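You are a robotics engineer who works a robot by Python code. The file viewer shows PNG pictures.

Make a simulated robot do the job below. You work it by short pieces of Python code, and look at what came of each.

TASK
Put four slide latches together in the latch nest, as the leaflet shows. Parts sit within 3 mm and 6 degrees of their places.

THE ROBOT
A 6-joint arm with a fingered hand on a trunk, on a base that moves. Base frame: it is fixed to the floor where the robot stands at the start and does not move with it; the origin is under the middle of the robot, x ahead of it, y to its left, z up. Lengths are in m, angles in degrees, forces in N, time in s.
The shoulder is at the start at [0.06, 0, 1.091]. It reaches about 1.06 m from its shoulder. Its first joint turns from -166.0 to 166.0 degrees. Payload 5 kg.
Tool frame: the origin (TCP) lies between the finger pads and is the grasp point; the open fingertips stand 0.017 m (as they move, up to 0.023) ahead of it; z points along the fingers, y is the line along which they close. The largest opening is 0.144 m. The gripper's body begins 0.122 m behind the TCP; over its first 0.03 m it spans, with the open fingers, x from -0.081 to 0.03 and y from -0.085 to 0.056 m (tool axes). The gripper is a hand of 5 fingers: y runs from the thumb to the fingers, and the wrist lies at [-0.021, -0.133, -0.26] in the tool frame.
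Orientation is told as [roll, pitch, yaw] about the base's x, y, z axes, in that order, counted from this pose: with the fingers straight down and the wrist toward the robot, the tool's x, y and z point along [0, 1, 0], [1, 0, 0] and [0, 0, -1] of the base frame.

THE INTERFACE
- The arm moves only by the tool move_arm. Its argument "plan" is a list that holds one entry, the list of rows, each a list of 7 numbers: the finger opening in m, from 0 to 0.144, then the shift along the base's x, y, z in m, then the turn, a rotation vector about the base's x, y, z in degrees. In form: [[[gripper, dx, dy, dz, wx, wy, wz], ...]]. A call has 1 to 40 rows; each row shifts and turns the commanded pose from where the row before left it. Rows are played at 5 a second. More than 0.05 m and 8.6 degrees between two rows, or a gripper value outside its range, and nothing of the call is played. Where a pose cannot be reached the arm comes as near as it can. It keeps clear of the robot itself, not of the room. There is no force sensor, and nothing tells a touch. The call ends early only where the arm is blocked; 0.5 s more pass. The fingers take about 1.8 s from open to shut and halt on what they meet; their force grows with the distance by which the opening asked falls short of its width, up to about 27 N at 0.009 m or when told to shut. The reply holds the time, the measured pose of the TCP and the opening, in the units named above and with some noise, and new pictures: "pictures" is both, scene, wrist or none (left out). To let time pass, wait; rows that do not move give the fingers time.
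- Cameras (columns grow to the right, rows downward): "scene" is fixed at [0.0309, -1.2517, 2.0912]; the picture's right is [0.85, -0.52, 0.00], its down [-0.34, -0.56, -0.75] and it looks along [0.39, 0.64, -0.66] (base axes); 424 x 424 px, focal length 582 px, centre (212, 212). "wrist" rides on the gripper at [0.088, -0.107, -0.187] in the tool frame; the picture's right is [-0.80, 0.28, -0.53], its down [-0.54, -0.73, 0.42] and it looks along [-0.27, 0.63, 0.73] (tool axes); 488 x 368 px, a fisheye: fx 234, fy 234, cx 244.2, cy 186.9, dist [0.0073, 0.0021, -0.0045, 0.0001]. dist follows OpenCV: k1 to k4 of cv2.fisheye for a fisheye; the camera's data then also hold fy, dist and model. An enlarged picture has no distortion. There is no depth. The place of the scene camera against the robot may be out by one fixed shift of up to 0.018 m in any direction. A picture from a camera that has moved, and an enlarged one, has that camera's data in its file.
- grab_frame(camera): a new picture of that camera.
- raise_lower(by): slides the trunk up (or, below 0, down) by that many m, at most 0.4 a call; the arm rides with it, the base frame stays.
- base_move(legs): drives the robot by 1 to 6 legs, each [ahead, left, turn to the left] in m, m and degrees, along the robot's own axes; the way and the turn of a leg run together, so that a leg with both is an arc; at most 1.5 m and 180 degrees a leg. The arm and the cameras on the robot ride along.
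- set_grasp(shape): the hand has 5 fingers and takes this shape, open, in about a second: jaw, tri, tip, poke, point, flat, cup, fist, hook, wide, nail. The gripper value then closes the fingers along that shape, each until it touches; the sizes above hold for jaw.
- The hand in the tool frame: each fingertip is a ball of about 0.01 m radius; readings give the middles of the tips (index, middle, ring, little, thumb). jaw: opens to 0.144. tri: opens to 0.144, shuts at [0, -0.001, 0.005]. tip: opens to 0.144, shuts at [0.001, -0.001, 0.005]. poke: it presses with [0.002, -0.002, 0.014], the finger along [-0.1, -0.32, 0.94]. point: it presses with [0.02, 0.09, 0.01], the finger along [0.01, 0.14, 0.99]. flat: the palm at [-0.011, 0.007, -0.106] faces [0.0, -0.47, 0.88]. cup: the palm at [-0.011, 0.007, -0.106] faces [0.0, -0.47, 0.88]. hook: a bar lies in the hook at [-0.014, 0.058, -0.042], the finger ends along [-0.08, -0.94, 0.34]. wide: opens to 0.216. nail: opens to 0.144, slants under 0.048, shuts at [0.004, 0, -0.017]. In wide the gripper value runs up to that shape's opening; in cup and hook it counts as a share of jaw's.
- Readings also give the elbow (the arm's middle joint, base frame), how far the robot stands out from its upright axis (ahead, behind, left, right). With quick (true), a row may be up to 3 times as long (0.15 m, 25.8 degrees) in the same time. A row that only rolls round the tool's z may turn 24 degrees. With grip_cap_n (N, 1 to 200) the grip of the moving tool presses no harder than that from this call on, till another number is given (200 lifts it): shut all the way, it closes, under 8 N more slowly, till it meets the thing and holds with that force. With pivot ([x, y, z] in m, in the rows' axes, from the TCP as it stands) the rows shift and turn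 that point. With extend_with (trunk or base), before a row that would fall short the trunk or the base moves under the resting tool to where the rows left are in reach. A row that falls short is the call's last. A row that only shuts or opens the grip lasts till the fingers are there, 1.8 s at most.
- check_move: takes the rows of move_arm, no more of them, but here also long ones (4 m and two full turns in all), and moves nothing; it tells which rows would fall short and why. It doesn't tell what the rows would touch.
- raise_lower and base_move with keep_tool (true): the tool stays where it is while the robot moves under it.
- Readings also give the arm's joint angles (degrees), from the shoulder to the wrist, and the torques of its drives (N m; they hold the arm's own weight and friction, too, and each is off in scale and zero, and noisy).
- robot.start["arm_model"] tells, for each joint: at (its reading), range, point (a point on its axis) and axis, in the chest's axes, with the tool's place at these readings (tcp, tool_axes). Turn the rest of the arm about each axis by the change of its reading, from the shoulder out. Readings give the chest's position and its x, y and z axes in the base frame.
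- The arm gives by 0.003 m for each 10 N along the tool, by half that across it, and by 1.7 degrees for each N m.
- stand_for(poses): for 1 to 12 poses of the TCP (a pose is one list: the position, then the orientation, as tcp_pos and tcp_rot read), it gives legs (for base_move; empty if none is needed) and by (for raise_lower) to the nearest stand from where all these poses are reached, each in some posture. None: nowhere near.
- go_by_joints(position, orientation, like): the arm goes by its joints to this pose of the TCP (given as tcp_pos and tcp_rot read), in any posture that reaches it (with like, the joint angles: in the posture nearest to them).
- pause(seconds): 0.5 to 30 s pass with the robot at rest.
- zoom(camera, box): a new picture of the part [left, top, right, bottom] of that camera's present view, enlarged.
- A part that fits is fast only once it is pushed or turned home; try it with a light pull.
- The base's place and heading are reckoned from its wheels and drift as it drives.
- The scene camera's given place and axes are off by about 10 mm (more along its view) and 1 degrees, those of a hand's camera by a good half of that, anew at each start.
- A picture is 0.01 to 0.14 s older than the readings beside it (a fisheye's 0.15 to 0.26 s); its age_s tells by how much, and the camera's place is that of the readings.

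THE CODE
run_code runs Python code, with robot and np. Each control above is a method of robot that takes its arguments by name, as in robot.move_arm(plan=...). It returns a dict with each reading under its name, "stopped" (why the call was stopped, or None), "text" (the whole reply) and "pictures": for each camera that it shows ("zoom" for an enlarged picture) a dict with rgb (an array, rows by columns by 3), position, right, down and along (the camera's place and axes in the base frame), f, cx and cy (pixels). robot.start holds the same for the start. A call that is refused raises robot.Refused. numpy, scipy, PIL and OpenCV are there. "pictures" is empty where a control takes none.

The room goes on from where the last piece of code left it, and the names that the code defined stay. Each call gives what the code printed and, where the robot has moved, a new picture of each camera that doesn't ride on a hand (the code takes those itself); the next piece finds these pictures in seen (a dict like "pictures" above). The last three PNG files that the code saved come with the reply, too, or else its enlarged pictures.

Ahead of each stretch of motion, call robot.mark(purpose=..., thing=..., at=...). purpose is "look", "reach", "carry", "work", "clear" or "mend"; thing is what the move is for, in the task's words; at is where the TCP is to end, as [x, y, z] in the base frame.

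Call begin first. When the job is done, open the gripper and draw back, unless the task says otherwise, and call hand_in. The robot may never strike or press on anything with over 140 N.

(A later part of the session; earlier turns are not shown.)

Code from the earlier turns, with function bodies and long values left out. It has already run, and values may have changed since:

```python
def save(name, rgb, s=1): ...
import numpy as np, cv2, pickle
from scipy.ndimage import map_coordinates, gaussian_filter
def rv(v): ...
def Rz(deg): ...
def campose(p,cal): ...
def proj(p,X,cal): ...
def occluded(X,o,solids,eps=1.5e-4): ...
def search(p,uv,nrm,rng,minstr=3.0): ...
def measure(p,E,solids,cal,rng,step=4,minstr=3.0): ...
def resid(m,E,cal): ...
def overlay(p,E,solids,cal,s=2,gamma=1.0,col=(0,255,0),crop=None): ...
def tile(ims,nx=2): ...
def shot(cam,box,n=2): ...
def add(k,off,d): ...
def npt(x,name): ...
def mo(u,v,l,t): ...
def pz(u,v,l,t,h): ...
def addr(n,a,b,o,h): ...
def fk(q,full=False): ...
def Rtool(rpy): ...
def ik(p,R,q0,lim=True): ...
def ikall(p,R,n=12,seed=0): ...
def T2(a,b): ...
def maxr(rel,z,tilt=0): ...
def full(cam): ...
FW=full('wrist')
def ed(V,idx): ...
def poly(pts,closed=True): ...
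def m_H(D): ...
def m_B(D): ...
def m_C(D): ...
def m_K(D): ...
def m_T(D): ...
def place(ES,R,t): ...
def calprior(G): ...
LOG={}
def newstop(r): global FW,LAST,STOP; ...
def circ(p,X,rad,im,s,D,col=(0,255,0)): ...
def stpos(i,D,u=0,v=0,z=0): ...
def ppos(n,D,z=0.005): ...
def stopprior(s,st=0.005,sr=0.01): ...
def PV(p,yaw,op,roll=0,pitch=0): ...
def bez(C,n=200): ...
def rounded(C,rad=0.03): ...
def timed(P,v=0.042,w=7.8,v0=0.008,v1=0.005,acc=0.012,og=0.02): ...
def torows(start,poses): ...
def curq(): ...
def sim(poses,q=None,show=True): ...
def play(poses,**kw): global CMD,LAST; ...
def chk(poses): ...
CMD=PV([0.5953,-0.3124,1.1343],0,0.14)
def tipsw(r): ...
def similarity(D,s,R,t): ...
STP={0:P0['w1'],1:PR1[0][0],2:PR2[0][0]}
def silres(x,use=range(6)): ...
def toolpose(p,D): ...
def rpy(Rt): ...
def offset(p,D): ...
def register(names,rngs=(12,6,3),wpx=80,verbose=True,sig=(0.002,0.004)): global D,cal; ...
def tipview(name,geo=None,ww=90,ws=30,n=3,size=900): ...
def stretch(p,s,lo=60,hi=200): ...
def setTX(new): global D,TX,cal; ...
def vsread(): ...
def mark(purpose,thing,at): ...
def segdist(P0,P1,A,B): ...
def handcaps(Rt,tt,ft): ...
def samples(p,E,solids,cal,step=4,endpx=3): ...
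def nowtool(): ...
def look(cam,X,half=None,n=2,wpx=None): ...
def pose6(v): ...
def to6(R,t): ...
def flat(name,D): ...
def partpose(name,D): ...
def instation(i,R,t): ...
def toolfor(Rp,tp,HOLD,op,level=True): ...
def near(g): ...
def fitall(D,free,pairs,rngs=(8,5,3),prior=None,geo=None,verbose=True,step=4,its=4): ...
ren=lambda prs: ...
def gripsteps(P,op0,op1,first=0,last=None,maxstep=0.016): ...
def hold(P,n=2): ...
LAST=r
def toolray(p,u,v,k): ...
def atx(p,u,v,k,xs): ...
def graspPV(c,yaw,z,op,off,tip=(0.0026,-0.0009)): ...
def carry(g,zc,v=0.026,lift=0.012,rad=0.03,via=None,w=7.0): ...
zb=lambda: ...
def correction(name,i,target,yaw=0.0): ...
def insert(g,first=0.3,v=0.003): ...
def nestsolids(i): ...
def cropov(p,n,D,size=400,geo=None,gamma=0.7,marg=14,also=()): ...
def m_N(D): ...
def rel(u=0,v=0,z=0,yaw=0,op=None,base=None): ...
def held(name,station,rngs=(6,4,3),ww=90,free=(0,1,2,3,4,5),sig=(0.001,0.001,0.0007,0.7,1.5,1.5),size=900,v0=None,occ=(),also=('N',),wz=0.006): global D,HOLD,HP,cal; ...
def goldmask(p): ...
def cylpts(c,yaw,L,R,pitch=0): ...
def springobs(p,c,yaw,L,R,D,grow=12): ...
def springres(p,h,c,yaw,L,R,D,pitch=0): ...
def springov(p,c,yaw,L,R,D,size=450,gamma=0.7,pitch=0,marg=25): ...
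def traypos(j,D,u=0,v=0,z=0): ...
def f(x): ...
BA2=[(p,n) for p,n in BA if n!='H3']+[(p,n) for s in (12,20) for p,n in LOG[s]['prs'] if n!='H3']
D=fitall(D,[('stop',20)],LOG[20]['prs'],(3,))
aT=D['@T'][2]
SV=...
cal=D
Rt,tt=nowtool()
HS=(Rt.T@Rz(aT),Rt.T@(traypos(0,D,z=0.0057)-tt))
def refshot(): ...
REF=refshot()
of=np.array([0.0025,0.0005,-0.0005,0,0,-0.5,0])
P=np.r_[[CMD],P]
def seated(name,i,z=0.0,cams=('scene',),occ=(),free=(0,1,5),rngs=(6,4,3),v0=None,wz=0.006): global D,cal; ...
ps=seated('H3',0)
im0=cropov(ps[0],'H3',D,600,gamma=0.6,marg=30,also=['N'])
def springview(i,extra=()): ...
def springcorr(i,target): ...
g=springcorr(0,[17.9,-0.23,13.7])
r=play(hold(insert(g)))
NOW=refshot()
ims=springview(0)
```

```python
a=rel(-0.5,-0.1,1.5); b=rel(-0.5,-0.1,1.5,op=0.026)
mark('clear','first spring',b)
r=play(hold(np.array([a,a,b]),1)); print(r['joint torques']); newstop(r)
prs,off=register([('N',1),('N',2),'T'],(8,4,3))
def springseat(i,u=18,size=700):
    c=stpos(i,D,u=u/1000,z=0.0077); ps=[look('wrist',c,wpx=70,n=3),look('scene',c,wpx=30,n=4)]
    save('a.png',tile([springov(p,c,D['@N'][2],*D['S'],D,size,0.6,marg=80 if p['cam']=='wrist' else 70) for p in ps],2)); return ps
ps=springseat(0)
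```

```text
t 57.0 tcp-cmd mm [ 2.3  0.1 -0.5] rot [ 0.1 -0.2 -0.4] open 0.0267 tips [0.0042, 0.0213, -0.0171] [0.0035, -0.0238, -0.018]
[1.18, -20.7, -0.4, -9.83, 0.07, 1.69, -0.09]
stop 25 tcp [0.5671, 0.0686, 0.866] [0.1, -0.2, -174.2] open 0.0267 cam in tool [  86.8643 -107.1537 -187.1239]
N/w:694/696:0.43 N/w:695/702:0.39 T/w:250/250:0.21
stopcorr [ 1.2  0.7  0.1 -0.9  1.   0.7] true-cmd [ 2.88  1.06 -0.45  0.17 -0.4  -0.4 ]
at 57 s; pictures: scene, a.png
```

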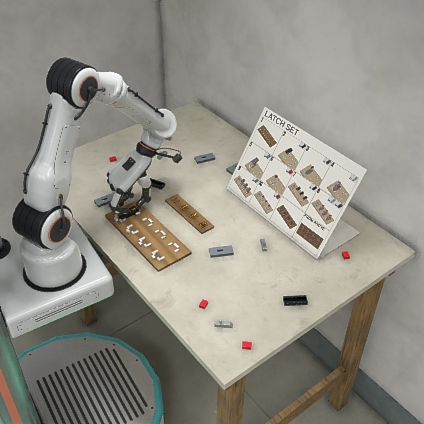

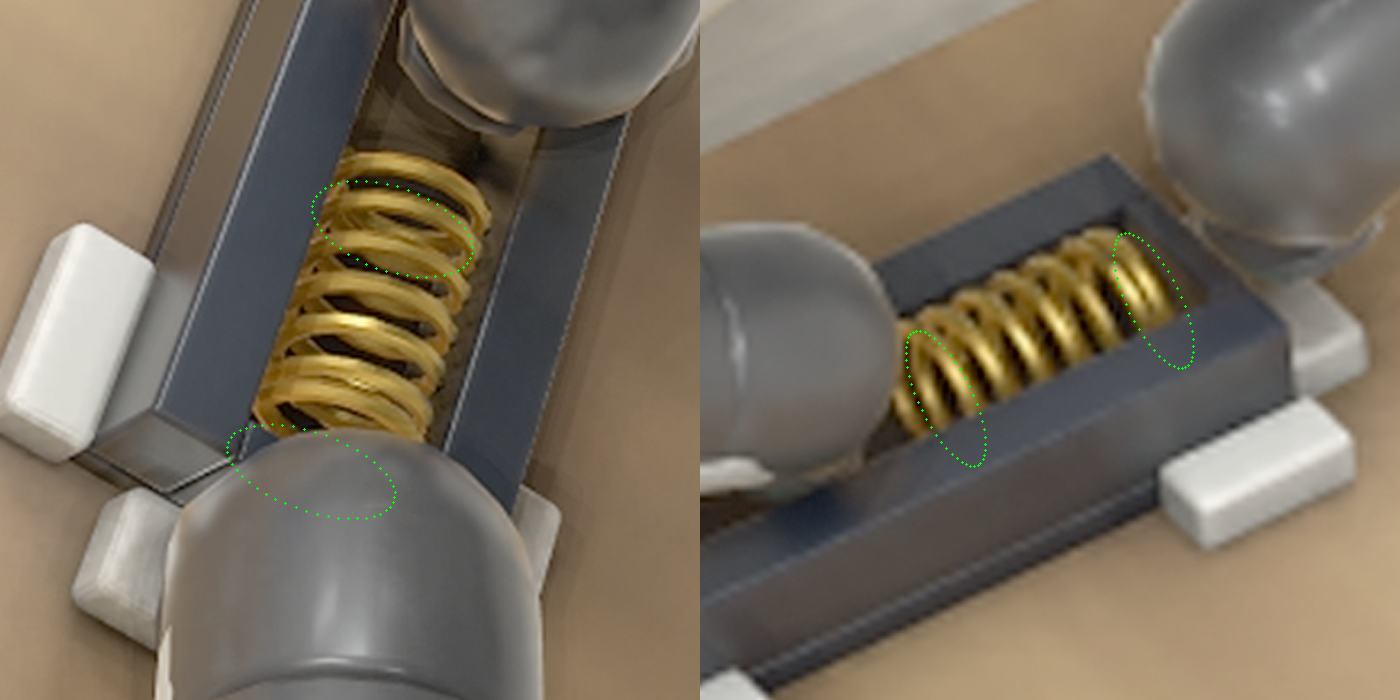

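```python
def helix(L,Rc,ph,n=6.5,hand=1,N=260,c=0.75,wire=0.0012):
    t=np.linspace(0,n,N); pit=(L-wire-2*c*wire)/(n-2*c)
    u=np.where(t<c,t*wire,np.where(t>n-c,c*wire+(n-2*c)*pit+(t-n+c)*wire,c*wire+(t-c)*pit))-(L-wire)/2
    a=ph+hand*2*np.pi*t
    return np.c_[u,Rc*np.cos(a),Rc*np.sin(a)]
def goldness(p,sg=1.0):
    k=('gn',sg)
    if k not in p:
        a=p['rgb'].astype(np.float32); p[k]=gaussian_filter(np.clip((a[...,0]+a[...,1])/2-1.55*a[...,2],0,None)**0.5,sg)
    return p[k]
def hscore(p,H,R,c,D,sg=1.0,occ=()):
    X=H@R.T+c; o=campose(p,D)[1]; nrm=(H*[0,1,1])@R.T; d=o-c; d/=np.linalg.norm(d)
    w=np.clip(nrm@d/0.005+0.2,0,1)
    if len(occ): w=w*~occluded(X,o,occ)
    if 'caps' in p:
        for A,B,r in p['caps']: w=w*(segdist(X,np.tile(o,(len(X),1)),A,B)>r-0.001)
    uv=proj(p,X,D)-0.5
    return np.sum(w*map_coordinates(goldness(p,sg),[uv[:,1],uv[:,0]],order=1,mode='nearest'))/max(w.sum(),10)
from scipy.optimize import minimize
tv=[(SV[2],1),(SV[1],0),(SV[0],0),(LOG[11]['prs'][3][0],0),(LOG[11]['prs'][3][0],1)]
best=[]
for hand in (1,-1):
  for n in (6,6.5,7,7.5):
    for ph in np.arange(0,6.28,0.785):
        H=helix(0.0195,0.005,ph,n,hand); best.append((np.mean([hscore(p,H,Rz(aT),traypos(j,D,z=0.0057),D) for p,j in tv]),hand,n,ph))
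best.sort(reverse=True); print(best[:4])
_,hand,n,ph=best[0]
f=lambda x:-np.mean([hscore(p,helix(x[0]/1000,x[1]/1000,x[2],x[3],hand,c=x[4]),Rz(aT),traypos(j,D,u=x[6]/1000,z=x[5]/1000),D) for p,j in tv])
so=minimize(f,[19.5,5,ph,n,0.75,5.7,0],method='Nelder-Mead',options=dict(maxfev=900,initial_simplex=np.array([19.5,5,ph,n,0.75,5.7,0])+np.r_[np.zeros((1,7)),np.diag([.5,.3,.3,.1,.2,.3,.3])])); x=so.x; print(x,so.fun)
HX=helix(x[0]/1000,x[1]/1000,x[2],x[3],hand,c=x[4]); HZ=x[5]/1000
def helixov(p,R,c,size=600,marg=30):
    uv=proj(p,HX@R.T+c,D); m=(uv.max(0)+uv.min(0))/2; h=max(uv.max(0)-uv.min(0))/2+marg; s=size/2/h
    M=np.array([[s,0,size/2-s*m[0]+(s-1)/2],[0,s,size/2-s*m[1]+(s-1)/2]])
    im=cv2.warpAffine((255*(p['rgb']/255.)**0.7).astype(np.uint8),M,(size,size),flags=cv2.INTER_CUBIC)
    o=campose(p,D)[1]; fr=((HX*[0,1,1])@R.T)@(o-c)>0
    for (u,v),k in zip((uv-m)*s+size/2,fr): cv2.circle(im,(int(u),int(v)),1,(0,0,255) if k else (255,0,0),-1)
    return im
save('a.png',tile([helixov(p,Rz(aT),traypos(j,D,u=x[6]/1000,z=HZ)) for p,j in tv[:3]],3))
```

```text
[(np.float64(6.619495764925969), 1, 7, np.float64(3.14)), (np.float64(6.566488967957019), 1, 7, np.float64(3.9250000000000003)), (np.float64(6.5404091363248025), 1, 6.5, np.float64(4.71)), (np.float64(6.527564281806877), 1, 6.5, np.float64(5.495))]
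[19.5761  5.1924  3.1391  6.964   0.9096  6.1566 -0.118 ] -6.973668574452461
at 57 s; pictures: a.png
```

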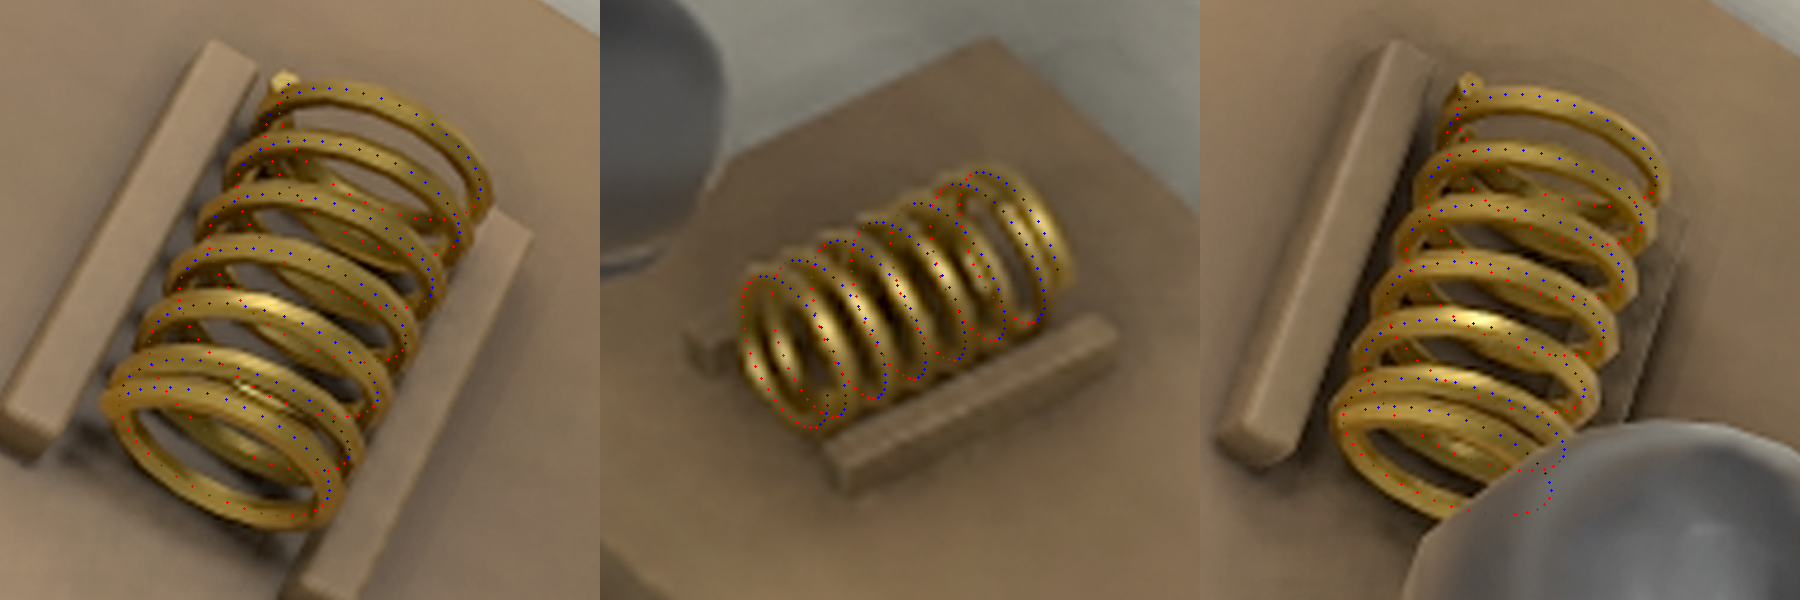

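```python
def fitspring(i,ps,hn,u0=17,z=8.1,free_z=False,show=True):
    occ=flat(hn,D)[1]; Rn=Rz(D['@N'][2])
    def pose(x): return Rn@Rz(x[3])@rv([x[2],0,0]),stpos(i,D,u=x[0]/1000,v=x[1]/1000,z=(x[4] if free_z else z)/1000)
    f=lambda x:-np.mean([hscore(p,HX,*pose(x),D,occ=occ) for p in ps])+0.02*x[3]**2+0.1*x[2]**2
    c=sorted([(f([u,v,ph,0,z]),u,v,ph) for u in np.arange(u0-4,u0+3.1,0.5) for v in (-0.7,0.4) for ph in (-0.8,0,0.8)])
    out=[]
    for _,u,v,ph in c[:4]:
        x0=np.array([u,v,ph,0,z]); so=minimize(f,x0,method='Nelder-Mead',options=dict(maxfev=200,initial_simplex=x0+np.r_[np.zeros((1,5)),np.diag([.3,.3,.2,1,.3])])); out.append((so.fun,so.x))
    out.sort(key=lambda a:a[0]); print([(round(a,2),np.round(b,2).tolist()) for a,b in out]); x=out[0][1]
    if show: save('a.png',tile([helixov(p,*pose(x),700,60) for p in ps],2))
    return x
x=fitspring(0,ps,'H3',free_z=True)
```

```text
[(np.float64(-7.25), [15.71, -0.58, -0.14, 0.29, 9.26]), (np.float64(-7.25), [15.96, -0.79, 0.35, 1.05, 9.18]), (np.float64(-7.24), [15.81, -0.98, -0.04, 0.5, 9.18]), (np.float64(-7.21), [15.73, -1.02, -0.25, 0.61, 9.01])]
at 57 s; pictures: a.png
```

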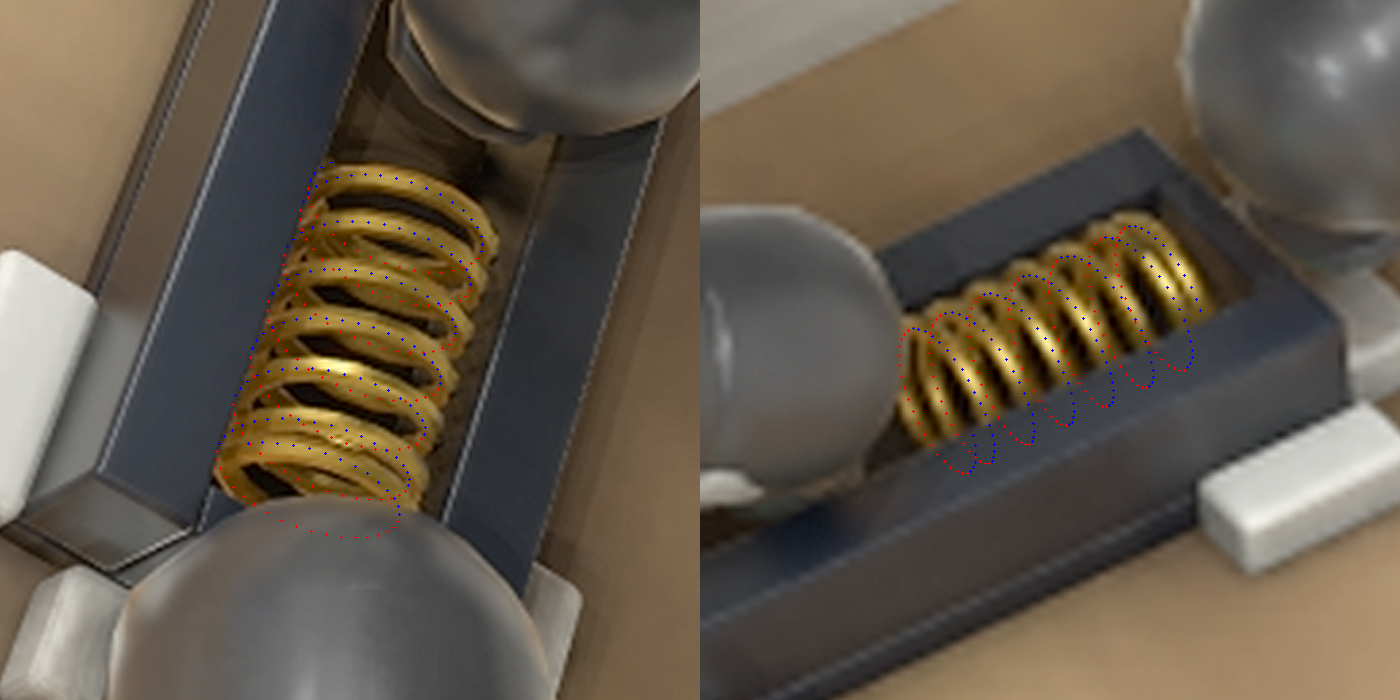

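```python
Rt,tt=nowtool(); ti=instation(0,np.eye(3),tt+Rt@np.array(LAST['fingertips'][0])); print(ti)
e=rel(8.0,0,-1.2)
mark('work','push the first spring against the end of the housing',e)
P=np.array([rel(1.5,0,-1.0),rel(3.5,0,-1.2),rel(5.3,0,-1.2),rel(6.8,0,-1.2),e])
r=play(hold(P)); print(r['joint torques']); newstop(r)
prs,off=register([('N',1),('N',2),'T'],(8,4,3))
Rt,tt=nowtool(); ti=instation(0,np.eye(3),tt+Rt@np.array(LAST['fingertips'][0])); print(ti)
seated('H3',0,cams=('wrist','scene'),v0=D['#H3'])
ps=springseat(0); x=fitspring(0,ps,'H3',free_z=True)
```

```text
[-4.5191 -1.3552 22.8097  0.      0.     -6.0242]
t 58.5 tcp-cmd mm [-0.5  0.7 -0.4] rot [ 0.1 -0.4 -0.3] open 0.0255 tips [0.0025, 0.0212, -0.0168] [0.0031, -0.0239, -0.0187]
[1.13, -21.04, -0.22, -10.47, 0.25, 0.96, -0.17]
stop 26 tcp [0.5723, 0.07, 0.8649] [0.1, -0.4, -174.1] open 0.0255 cam in tool [  88.1461 -108.135  -189.006 ]
N/w:693/694:0.37 N/w:704/713:0.40 T/w:241/241:0.20
stopcorr [ 1.4  0.8 -0.6 -0.8  0.6  0.6] true-cmd [ 1.7   0.56  0.61  0.24 -0.56 -0.37]
[ 2.4169 -0.0215 22.432   0.      0.     -6.0242]
H3/w:352/356:0.69 H3/s:156/172:0.42
H3 in station [ 0.35  0.2   0.    0.    0.   -0.42]
[(np.float64(-6.99), [19.0, -0.62, -0.24, 0.36, 8.99]), (np.float64(-6.97), [18.94, -0.76, -0.26, 0.13, 8.98]), (np.float64(-6.96), [19.2, -0.82, 0.27, 0.91, 8.96]), (np.float64(-6.82), [19.14, -1.32, 0.29, -0.25, 8.67])]
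at 59 s; pictures: scene, a.png
```

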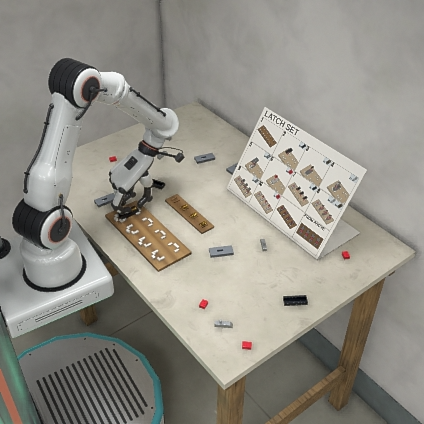

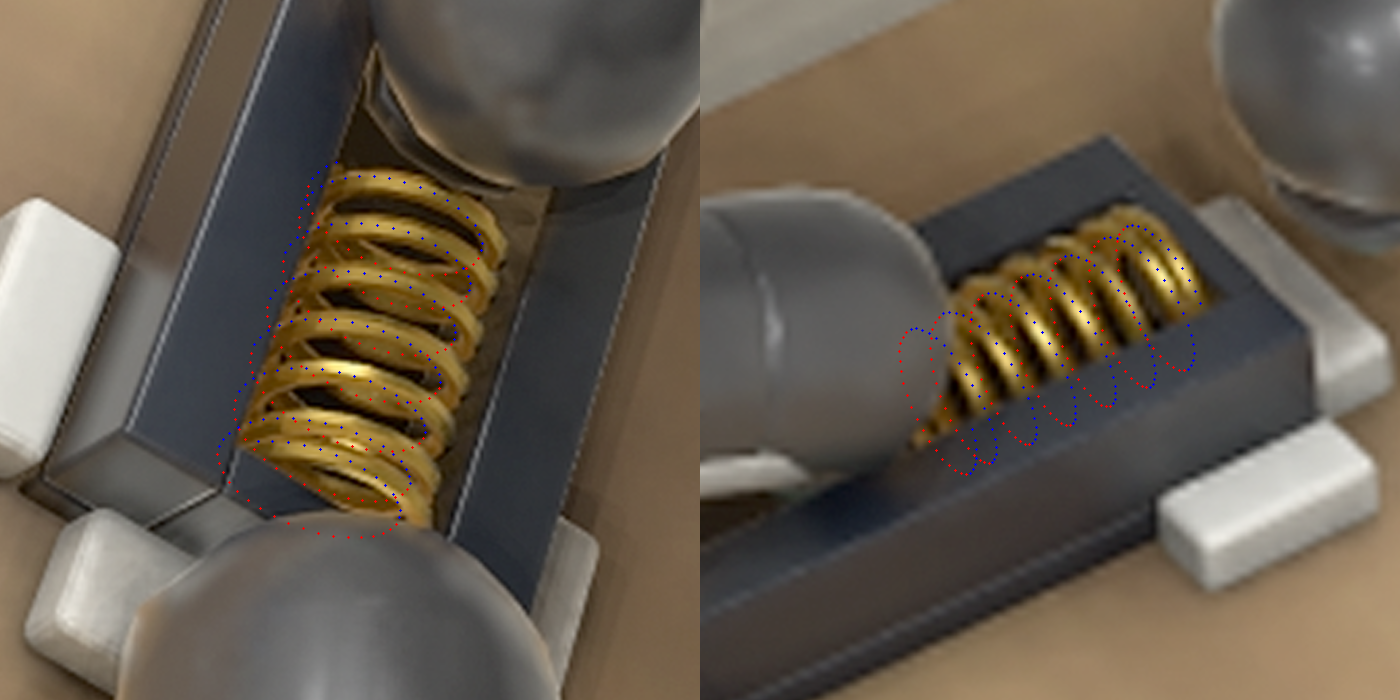

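```python
D['H'][4]=0.003
def postpos(n): R,t=partpose(n,D); return t+R@np.array([D['B'][5],0,0])
def travel(g,zc,op,rise=(0,0),v=0.04,rad=0.04,via=None,w=8.3,opfirst=2):
    a=CMD.copy(); a[:2]+=rise; a[2]=zc; b=g.copy(); b[2]=max(zc,g[2]+0.01)
    P=timed(rounded([CMD,a]+(via or [])+[b,g],rad),v=v,w=w,v0=0.005,v1=0.003,acc=0.009)
    return gripsteps(P,CMD[6],op,first=opfirst) if abs(op-CMD[6])>=0.004 else np.c_[P[:,:6],np.full(len(P),CMD[6])]
bp=postpos('B2'); zt=D['zt'][0]
g=graspPV(bp,D['@B2'][2]+90,zt+0.026,0.016,np.array([0.001,0.0005,-0.0005,0,0,-0.4,0]),tip=(0.0033,-0.0007))
P=travel(g,0.915,0.016,rise=(-0.006,0)); Q,e=sim(P); print(np.round(P[:,[0,1,2,5,6]],3).T); c=chk(P)
mark('reach','first bolt',[bp[0],bp[1],zt+0.004])
r=play(hold(P)); print(r['joint torques'],r['joint angles']); newstop(r)
save('a.png',FW['rgb'],2)
prs,off=register(['B2','B1','H1','H2','C1','T'],(24,12,6,4,3))
FP=tipview('B2',ww=90,ws=30)
```

```text
rows 20 ikerr 0.0 max step [3. 3. 5. 5. 4. 6.] end q [-47.  49.  69. -63.  96.  95.] min [-47.  20.  68. -64.  95.  93.] max [-24.  49. 114. -18. 116. 164.]
[[   0.572    0.57     0.574    0.587    0.604    0.621    0.638    0.655    0.671    0.688    0.705    0.722    0.738    0.754    0.767    0.778
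     0.786    0.788    0.788    0.788]
 [   0.069    0.069    0.076    0.09     0.107    0.124    0.141    0.159    0.176    0.193    0.21     0.227    0.244    0.259    0.273    0.284
     0.292    0.294    0.294    0.294]
 [   0.872    0.888    0.908    0.915    0.915    0.915    0.915    0.915    0.915    0.915    0.915    0.915    0.915    0.915    0.915    0.912
     0.904    0.89     0.88     0.876]
 [-173.775 -173.775 -170.608 -163.64  -155.442 -147.212 -138.983 -130.753 -122.523 -114.294 -106.064  -97.834  -89.618  -82.113  -75.71   -70.408
   -66.213  -65.345  -65.345  -65.345]
 [   0.026    0.026    0.021    0.016    0.016    0.016    0.016    0.016    0.016    0.016    0.016    0.016    0.016    0.016    0.016    0.016
     0.016    0.016    0.016    0.016]]
every row is in reach
fingertips at the last pose, as now bent (base frame): [[0.802, 0.276, 0.89], [0.778, 0.293, 0.959], [0.755, 0.287, 0.968], [0.739, 0.281, 0.975], [0.783, 0.317, 0.893]]
t 63.4 tcp-cmd mm [ 0.3  0.6 -0.6] rot [-0.2 -0.1 -0.6] open 0.0152 tips [0.0036, 0.0184, -0.0159] [0.0031, -0.0183, -0.0181]
[0.89, -34.54, -0.13, -14.17, -2.08, 0.3, -0.06] [-47.6, 49.1, 0.0, 68.6, -63.5, 96.9, 95.0]
stop 27 tcp [0.7883, 0.2949, 0.8751] [-0.2, -0.1, -65.9] open 0.0152 cam in tool [  89.4717 -106.3739 -187.1994]
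B2/w:158/173:0.42 B1/w:260/275:0.67 H1/w:166/218:0.73 H2/w:0/0:0.00 C1/w:332/332:1.02 T/w:0/0:0.00
stopcorr [-0.1 -0.6 -0.9  1.4 -0.6  4.2] true-cmd [ 3.12 -0.35 -1.52 -0.15 -0.3  -0.38]
at 63 s; pictures: scene, a.png, b.png
```

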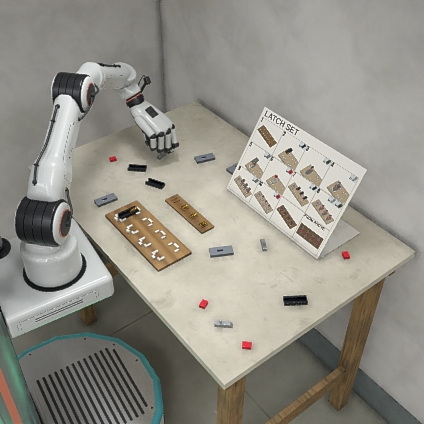

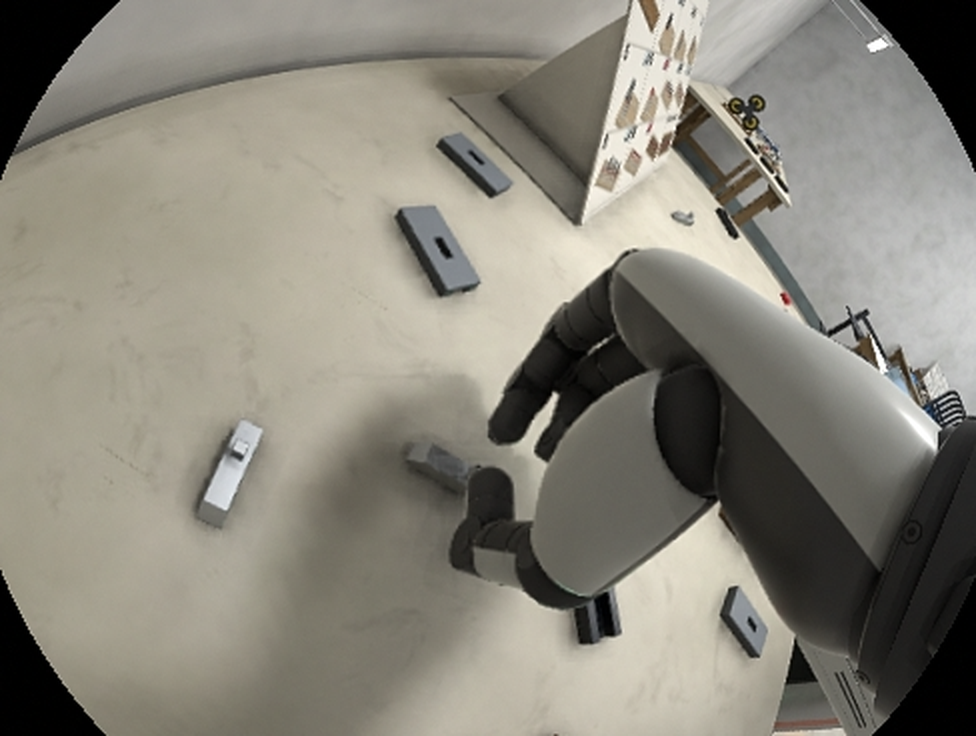

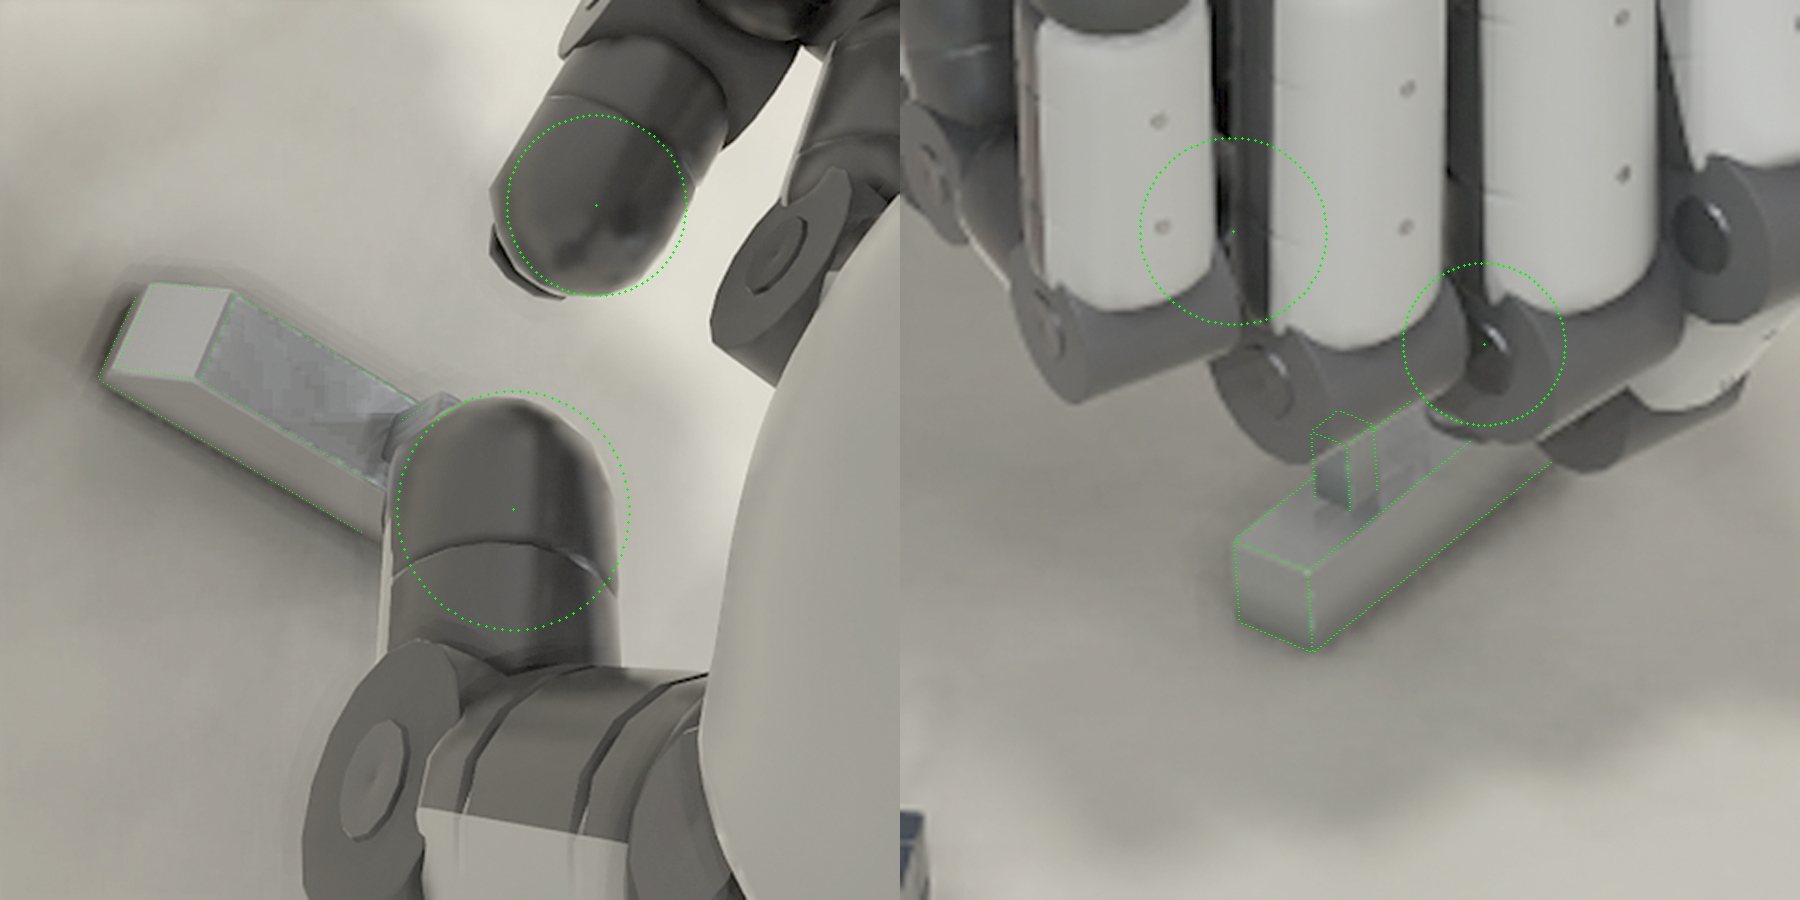

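```python
LOG[27]['prs']=[q for q in prs if q[1] not in('H2','T')]+[(look('wrist',ppos(n,D),wpx=80),n) for n in ('C4','C2')]
def localBA(stop,names,dims=(),rngs=(6,4,3)):
    global D,cal,BA2
    old=[(p,n) for p,n in BA2 if n in names]
    D=fitall(D,[('stop',stop)]+['@'+n for n in names]+list(dims),old+LOG[stop]['prs'],rngs,step=4,verbose=False,prior=stopprior(stop,0.002,0.002)); cal=D
    D=fitall(D,[('stop',stop)],LOG[stop]['prs'],(3,),prior=stopprior(stop,0.002,0.002)); cal=D
    BA2=BA2+[(p,n) for p,n in LOG[stop]['prs'] if n in names]
    o=offset(STP[stop],D); print('stopcorr',np.round(D['stop',stop]*1000,1),'true-cmd',np.round(o[:6]*[1000,1000,1000,1,1,1],2)); return o
b0=D['@B2'].copy()
off=localBA(27,['B1','B2','B3','B4','C1','C4','H1'],dims=['B']); print(D['B']*1000,D['@B2']-b0)
pb1=[p for p,n in LOG[27]['prs'] if n=='B1'][0]; pb2=look('wrist',postpos('B2')+[0,0,0.012],wpx=60,n=4)
save('a.png',tile([cropov(pb1,'B1',D,800,gamma=0.8),cropov(pb2,'B2',D,800,gamma=0.8)],2))
```

```text
B2/w:164/174:0.33 B1/w:261/277:0.53 H1/w:177/209:0.36 C1/w:331/331:0.41 C4/w:226/226:0.21 C2/w:9/9:1.72
stopcorr [ 0.3  0.6 -0.3  1.3  1.2  2.8] true-cmd [ 2.97  0.94 -0.75 -0.24 -0.26 -0.46]
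[47.4648 11.1437 11.8058  7.1271  3.2975  9.0065  5.2948 21.7237] [-0.0001  0.0008  0.72  ]
at 63 s; pictures: a.png
```

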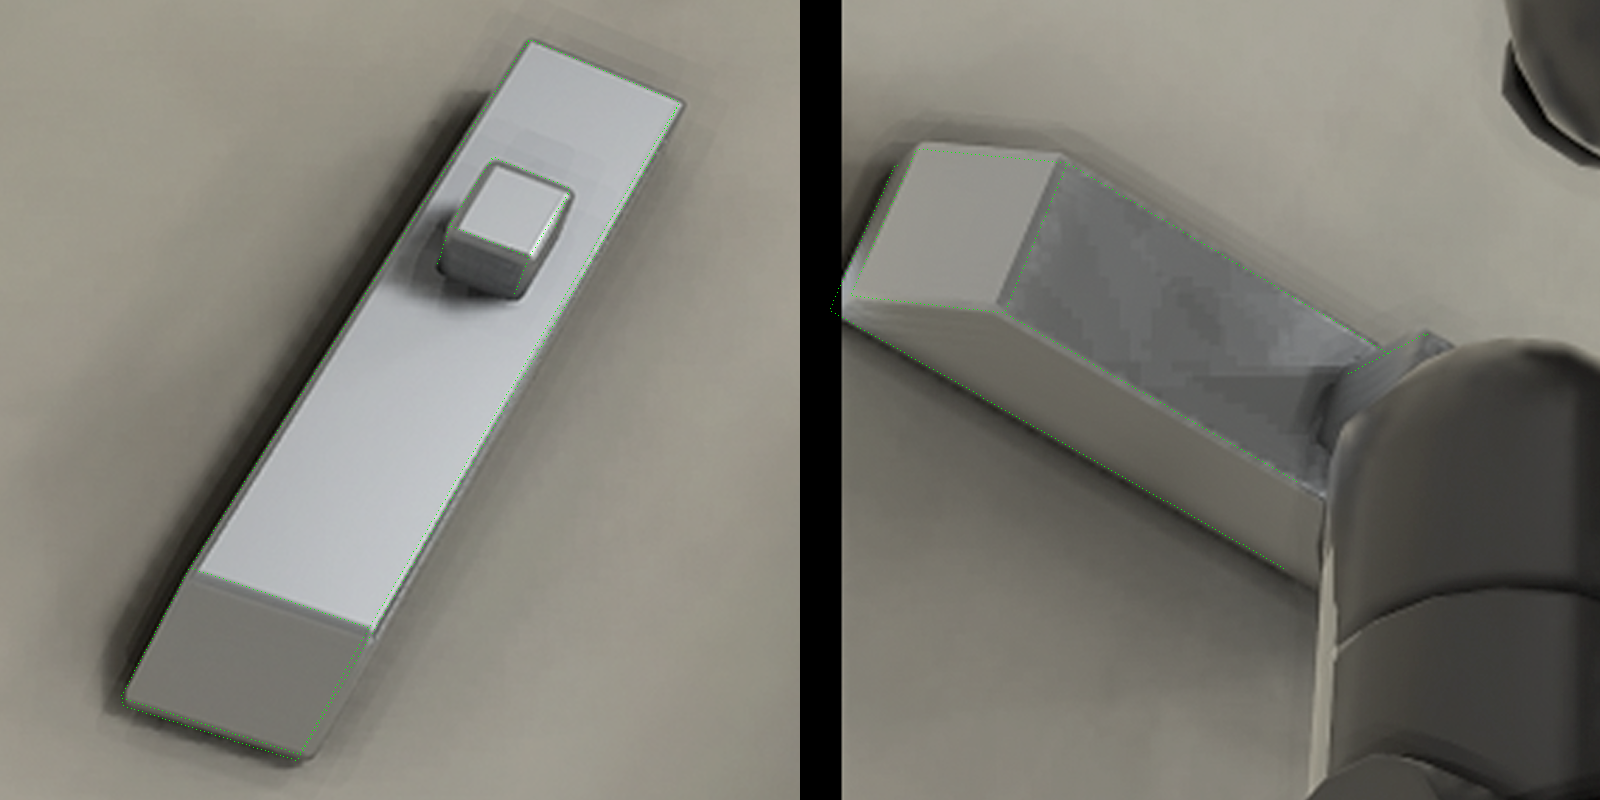

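```python
bp=postpos('B2')
g=graspPV(bp,D['@B2'][2]+90,zt+0.0038,0.016,off,tip=(0.0038,-0.0005)); m=g.copy(); m[2]+=0.012
P=timed(bez([CMD,m,g]),v=0.012,v1=0.002,acc=0.004)
r=play(hold(P)); print(r['joint torques']); newstop(r)
prs,off=register(['B2','B1','C1','C4'],(12,6,4,3))
Rt,tt=nowtool(); print('post foot in tool',Rt.T@(bp-tt)*1000)
FP=tipview('B2',ww=70,ws=30)
```

```text
t 64.9 tcp-cmd mm [ 2.5 -0.2 -1.1] rot [ 0.   0.2 -0.2] open 0.0152 tips [0.0036, 0.0184, -0.0159] [0.0031, -0.0183, -0.0181]
[0.93, -34.75, -0.14, -13.61, -1.98, 0.26, -0.01]
stop 28 tcp [0.788, 0.2942, 0.8526] [0.0, 0.2, -64.8] open 0.0152 cam in tool [  88.4519 -107.1265 -187.2272]
B2/w:200/219:0.74 B1/w:292/312:1.14 C1/w:341/341:0.40 C4/w:225/225:0.16
stopcorr [-0.7  0.8 -0.4 -0.9 -1.7  3.8] true-cmd [ 3.17  0.59 -1.53  0.11 -0.02 -0.26]
post foot in tool [ 3.7676 -0.8926  3.0308]
at 65 s; pictures: scene, b.png
```

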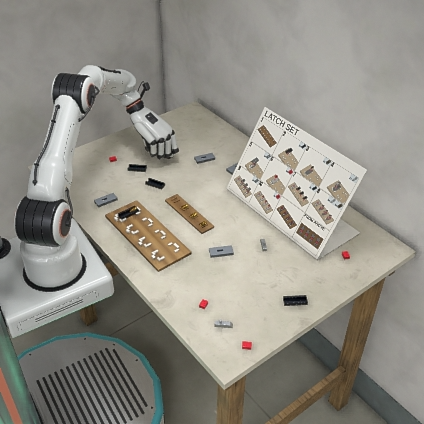

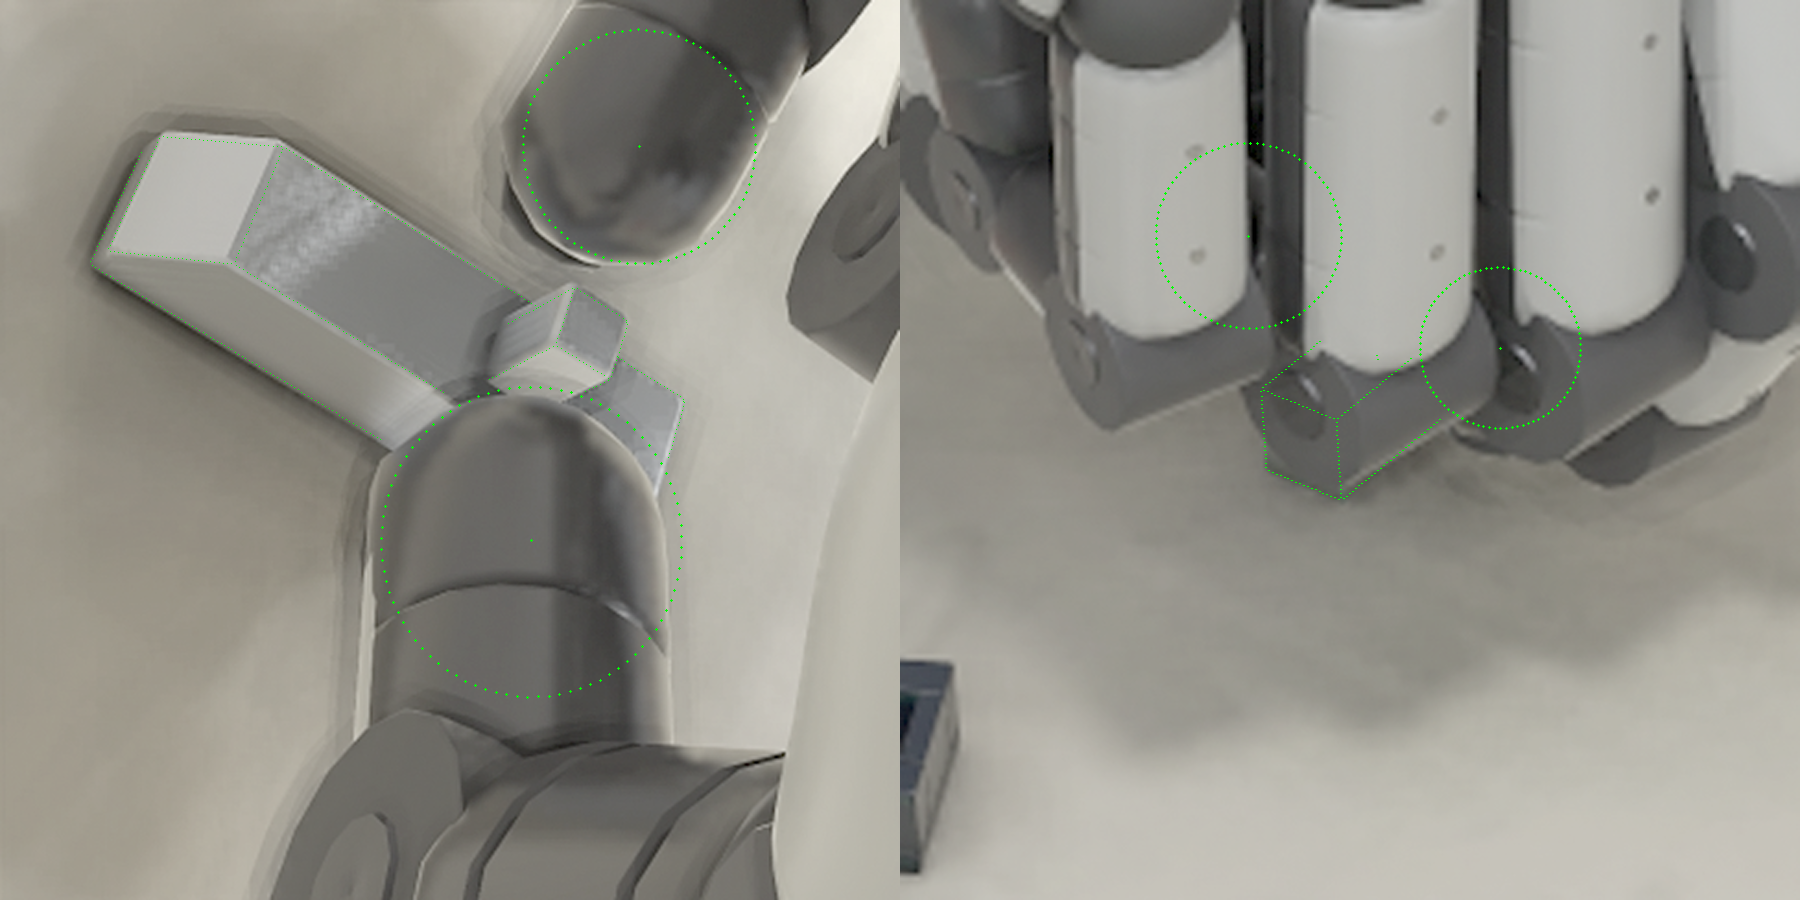

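```python
a=rel(z=1.2); b=rel(z=1.2,op=0)
r=play(hold(np.array([a,b]),2),grip_cap_n=10); print(r['joint torques']); newstop(r)
prs,off=register(['B1','C1','C4'],(12,6,4,3))
Rt,tt=nowtool(); print('post foot in tool',Rt.T@(bp-tt)*1000)
Rp,tp=partpose('B2',D); HOLD=(Rt.T@Rp,Rt.T@(tp-tt))
def held(name,station,rngs=(6,4,3),ww=90,free=(0,1,2,3,4,5),sig=(0.001,0.001,0.0007,0.7,1.5,1.5),size=900,v0=None,occ=(),also=('N',),wz=0.006,cams=('wrist','scene'),pw=1.5):
    global D,cal,HOLD,HP
    Rt,tt=nowtool()
    if v0 is None: v0=to6(Rt@HOLD[0],tt+Rt@HOLD[1])
    D['#'+name]=v0.copy()
    c=v0[:3]+[0,0,wz]
    HP=[look('wrist',c,wpx=ww,n=3),look('scene',c,wpx=70,n=4)]
    for p in HP: p['occ']=(nestsolids(station) if station is not None else [])+[s for o in occ for s in flat(o,D)[1]]
    pr=lambda G:(G['#'+name]-v0)/np.array(sig)*pw
    D=fitall(D,[('#'+name,list(free))],[(p,name) for p in HP if p['cam'] in cams],rngs,prior=pr,step=3); cal=D
    Rp,tp=partpose(name,D); print('change',np.round((D['#'+name]-v0)*[1000,1000,1000,1,1,1],2))
    HOLD=(Rt.T@Rp,Rt.T@(tp-tt))
    if station is not None: print('in station',np.round(instation(station,Rp,tp),2))
    save('b.png',tile([cropov(p,name,D,size,gamma=0.7,marg=50,also=also) for p in HP],2))
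held('B2',None,rngs=(16,8,4,3),ww=80,free=(0,1,5),sig=(0.002,0.002,0.001,1,1,5),cams=('wrist',),also=())
print(HOLD[1]*1000)
```

```text
t 66.8 tcp-cmd mm [ 1.6 -0.3 -0.8] rot [ 0.1  0.2 -0.2] open 0.0052 tips [0.0054, 0.0129, -0.0164] [0.0033, -0.0146, -0.017]
[0.97, -34.7, -0.08, -13.47, -2.07, 0.3, -0.06]
stop 29 tcp [0.7871, 0.2941, 0.8541] [0.1, 0.2, -64.8] open 0.0052 cam in tool [  88.5454 -107.5703 -187.6714]
B1/w:290/307:1.04 C1/w:338/338:0.51 C4/w:226/226:0.19
stopcorr [ 0.3  0.4 -0.7  0.9 -1.7  5.4] true-cmd [ 2.83  0.43 -0.9   0.06  0.01 -0.23]
post foot in tool [ 4.1382 -0.8829  4.8634]
B2/w:228/259:0.56
change [ 0.26 -0.9   0.    0.    0.    0.27]
[12.9989  0.0806  4.8725]
at 67 s; pictures: scene, b.png
```

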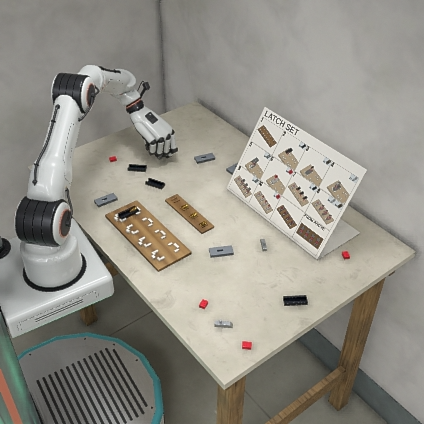

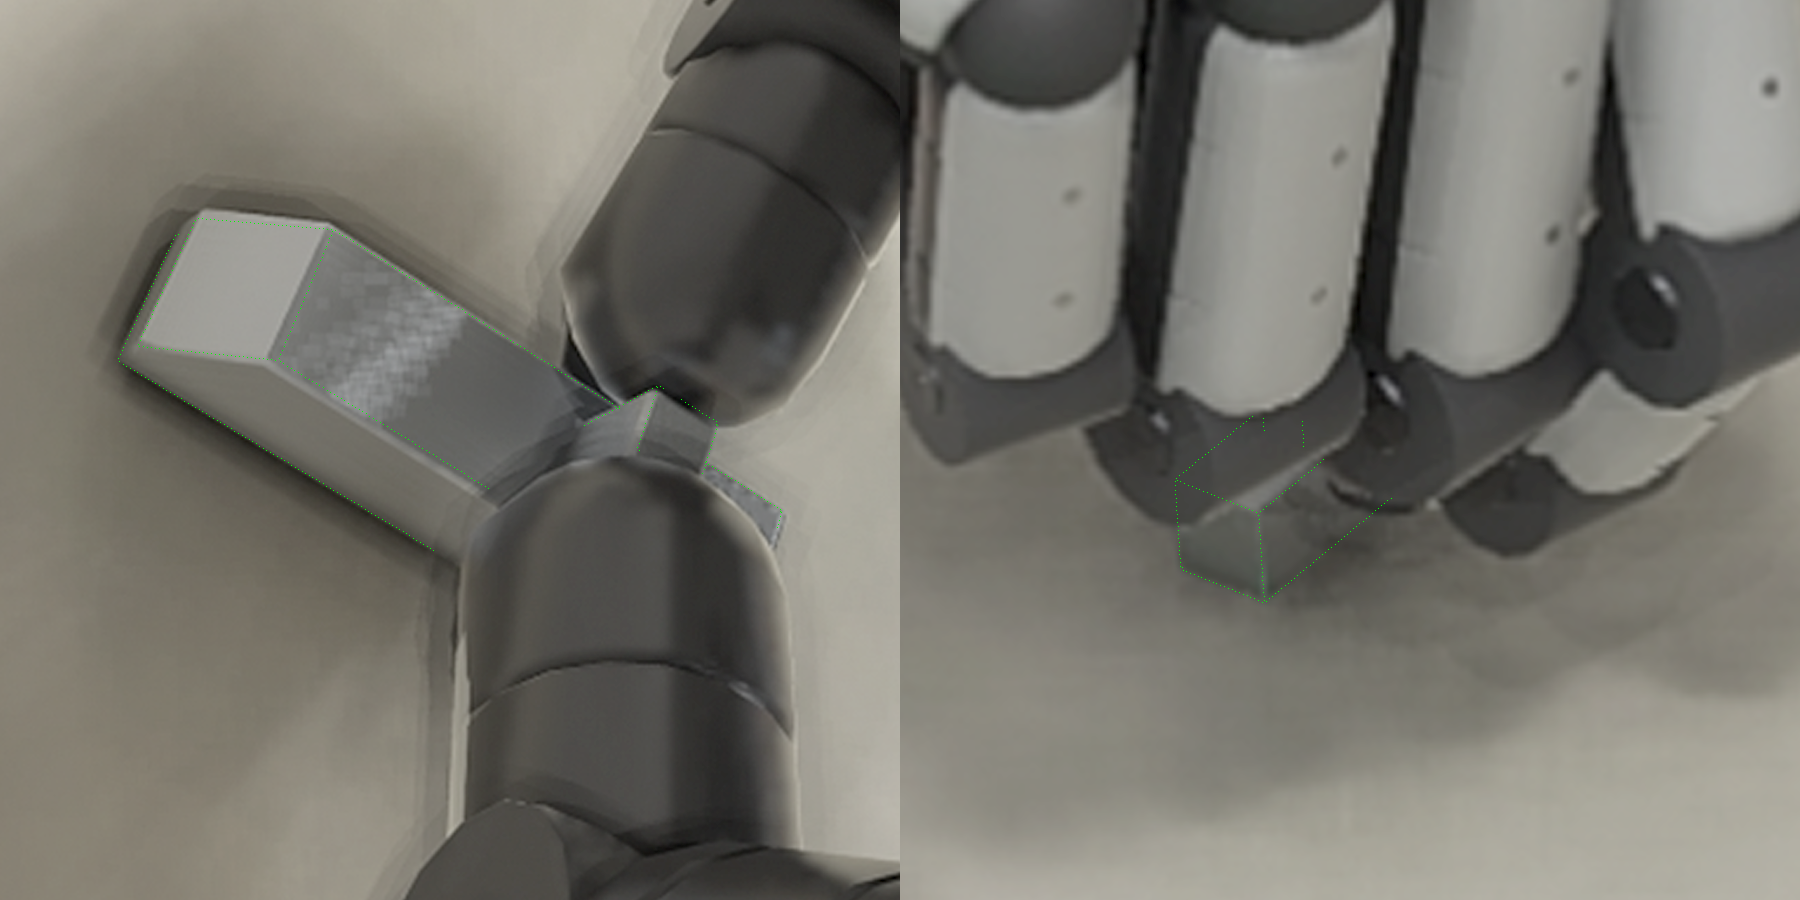

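```python
mark('carry','first bolt into the left housing',stpos(0,D,u=-0.008,z=0.008))
P=np.array([CMD,CMD,rel(z=3),rel(z=9),rel(z=16),rel(z=20)])
r=play(hold(P)); print(r['joint torques']); newstop(r)
prs,off=register(['B1','C1','C4'],(12,6,4,3))
held('B2',None,rngs=(16,8,4,3),ww=80,sig=(0.001,0.001,0.0007,2,4,4),cams=('wrist',),also=())
print(HOLD[1]*1000,D['#B2'])
```

```text
t 68.5 tcp-cmd mm [ 1.2  0.6 -1.7] rot [ 0.1  0.2 -0.2] open 0.0052 tips [0.0054, 0.0129, -0.0164] [0.0033, -0.0146, -0.017]
[0.91, -34.33, -0.18, -14.22, -2.13, 0.34, -0.06]
stop 30 tcp [0.7867, 0.295, 0.8732] [0.1, 0.2, -64.8] open 0.0052 cam in tool [  89.0142 -106.6875 -187.8737]
B1/w:267/274:0.96 C1/w:329/329:0.44 C4/w:226/226:0.21
stopcorr [ 0.2  0.7 -0.4 -1.3  0.4  4.4] true-cmd [ 3.08  0.93 -1.24  0.05 -0.02 -0.25]
B2/w:206/264:0.47
change [-0.63 -0.28  0.42  2.5  -6.35 -3.03]
[12.3112  0.0649  4.4474] [   0.7997    0.3006    0.8692    2.5223   -6.3606 -157.8109]
at 69 s; pictures: scene, b.png
```

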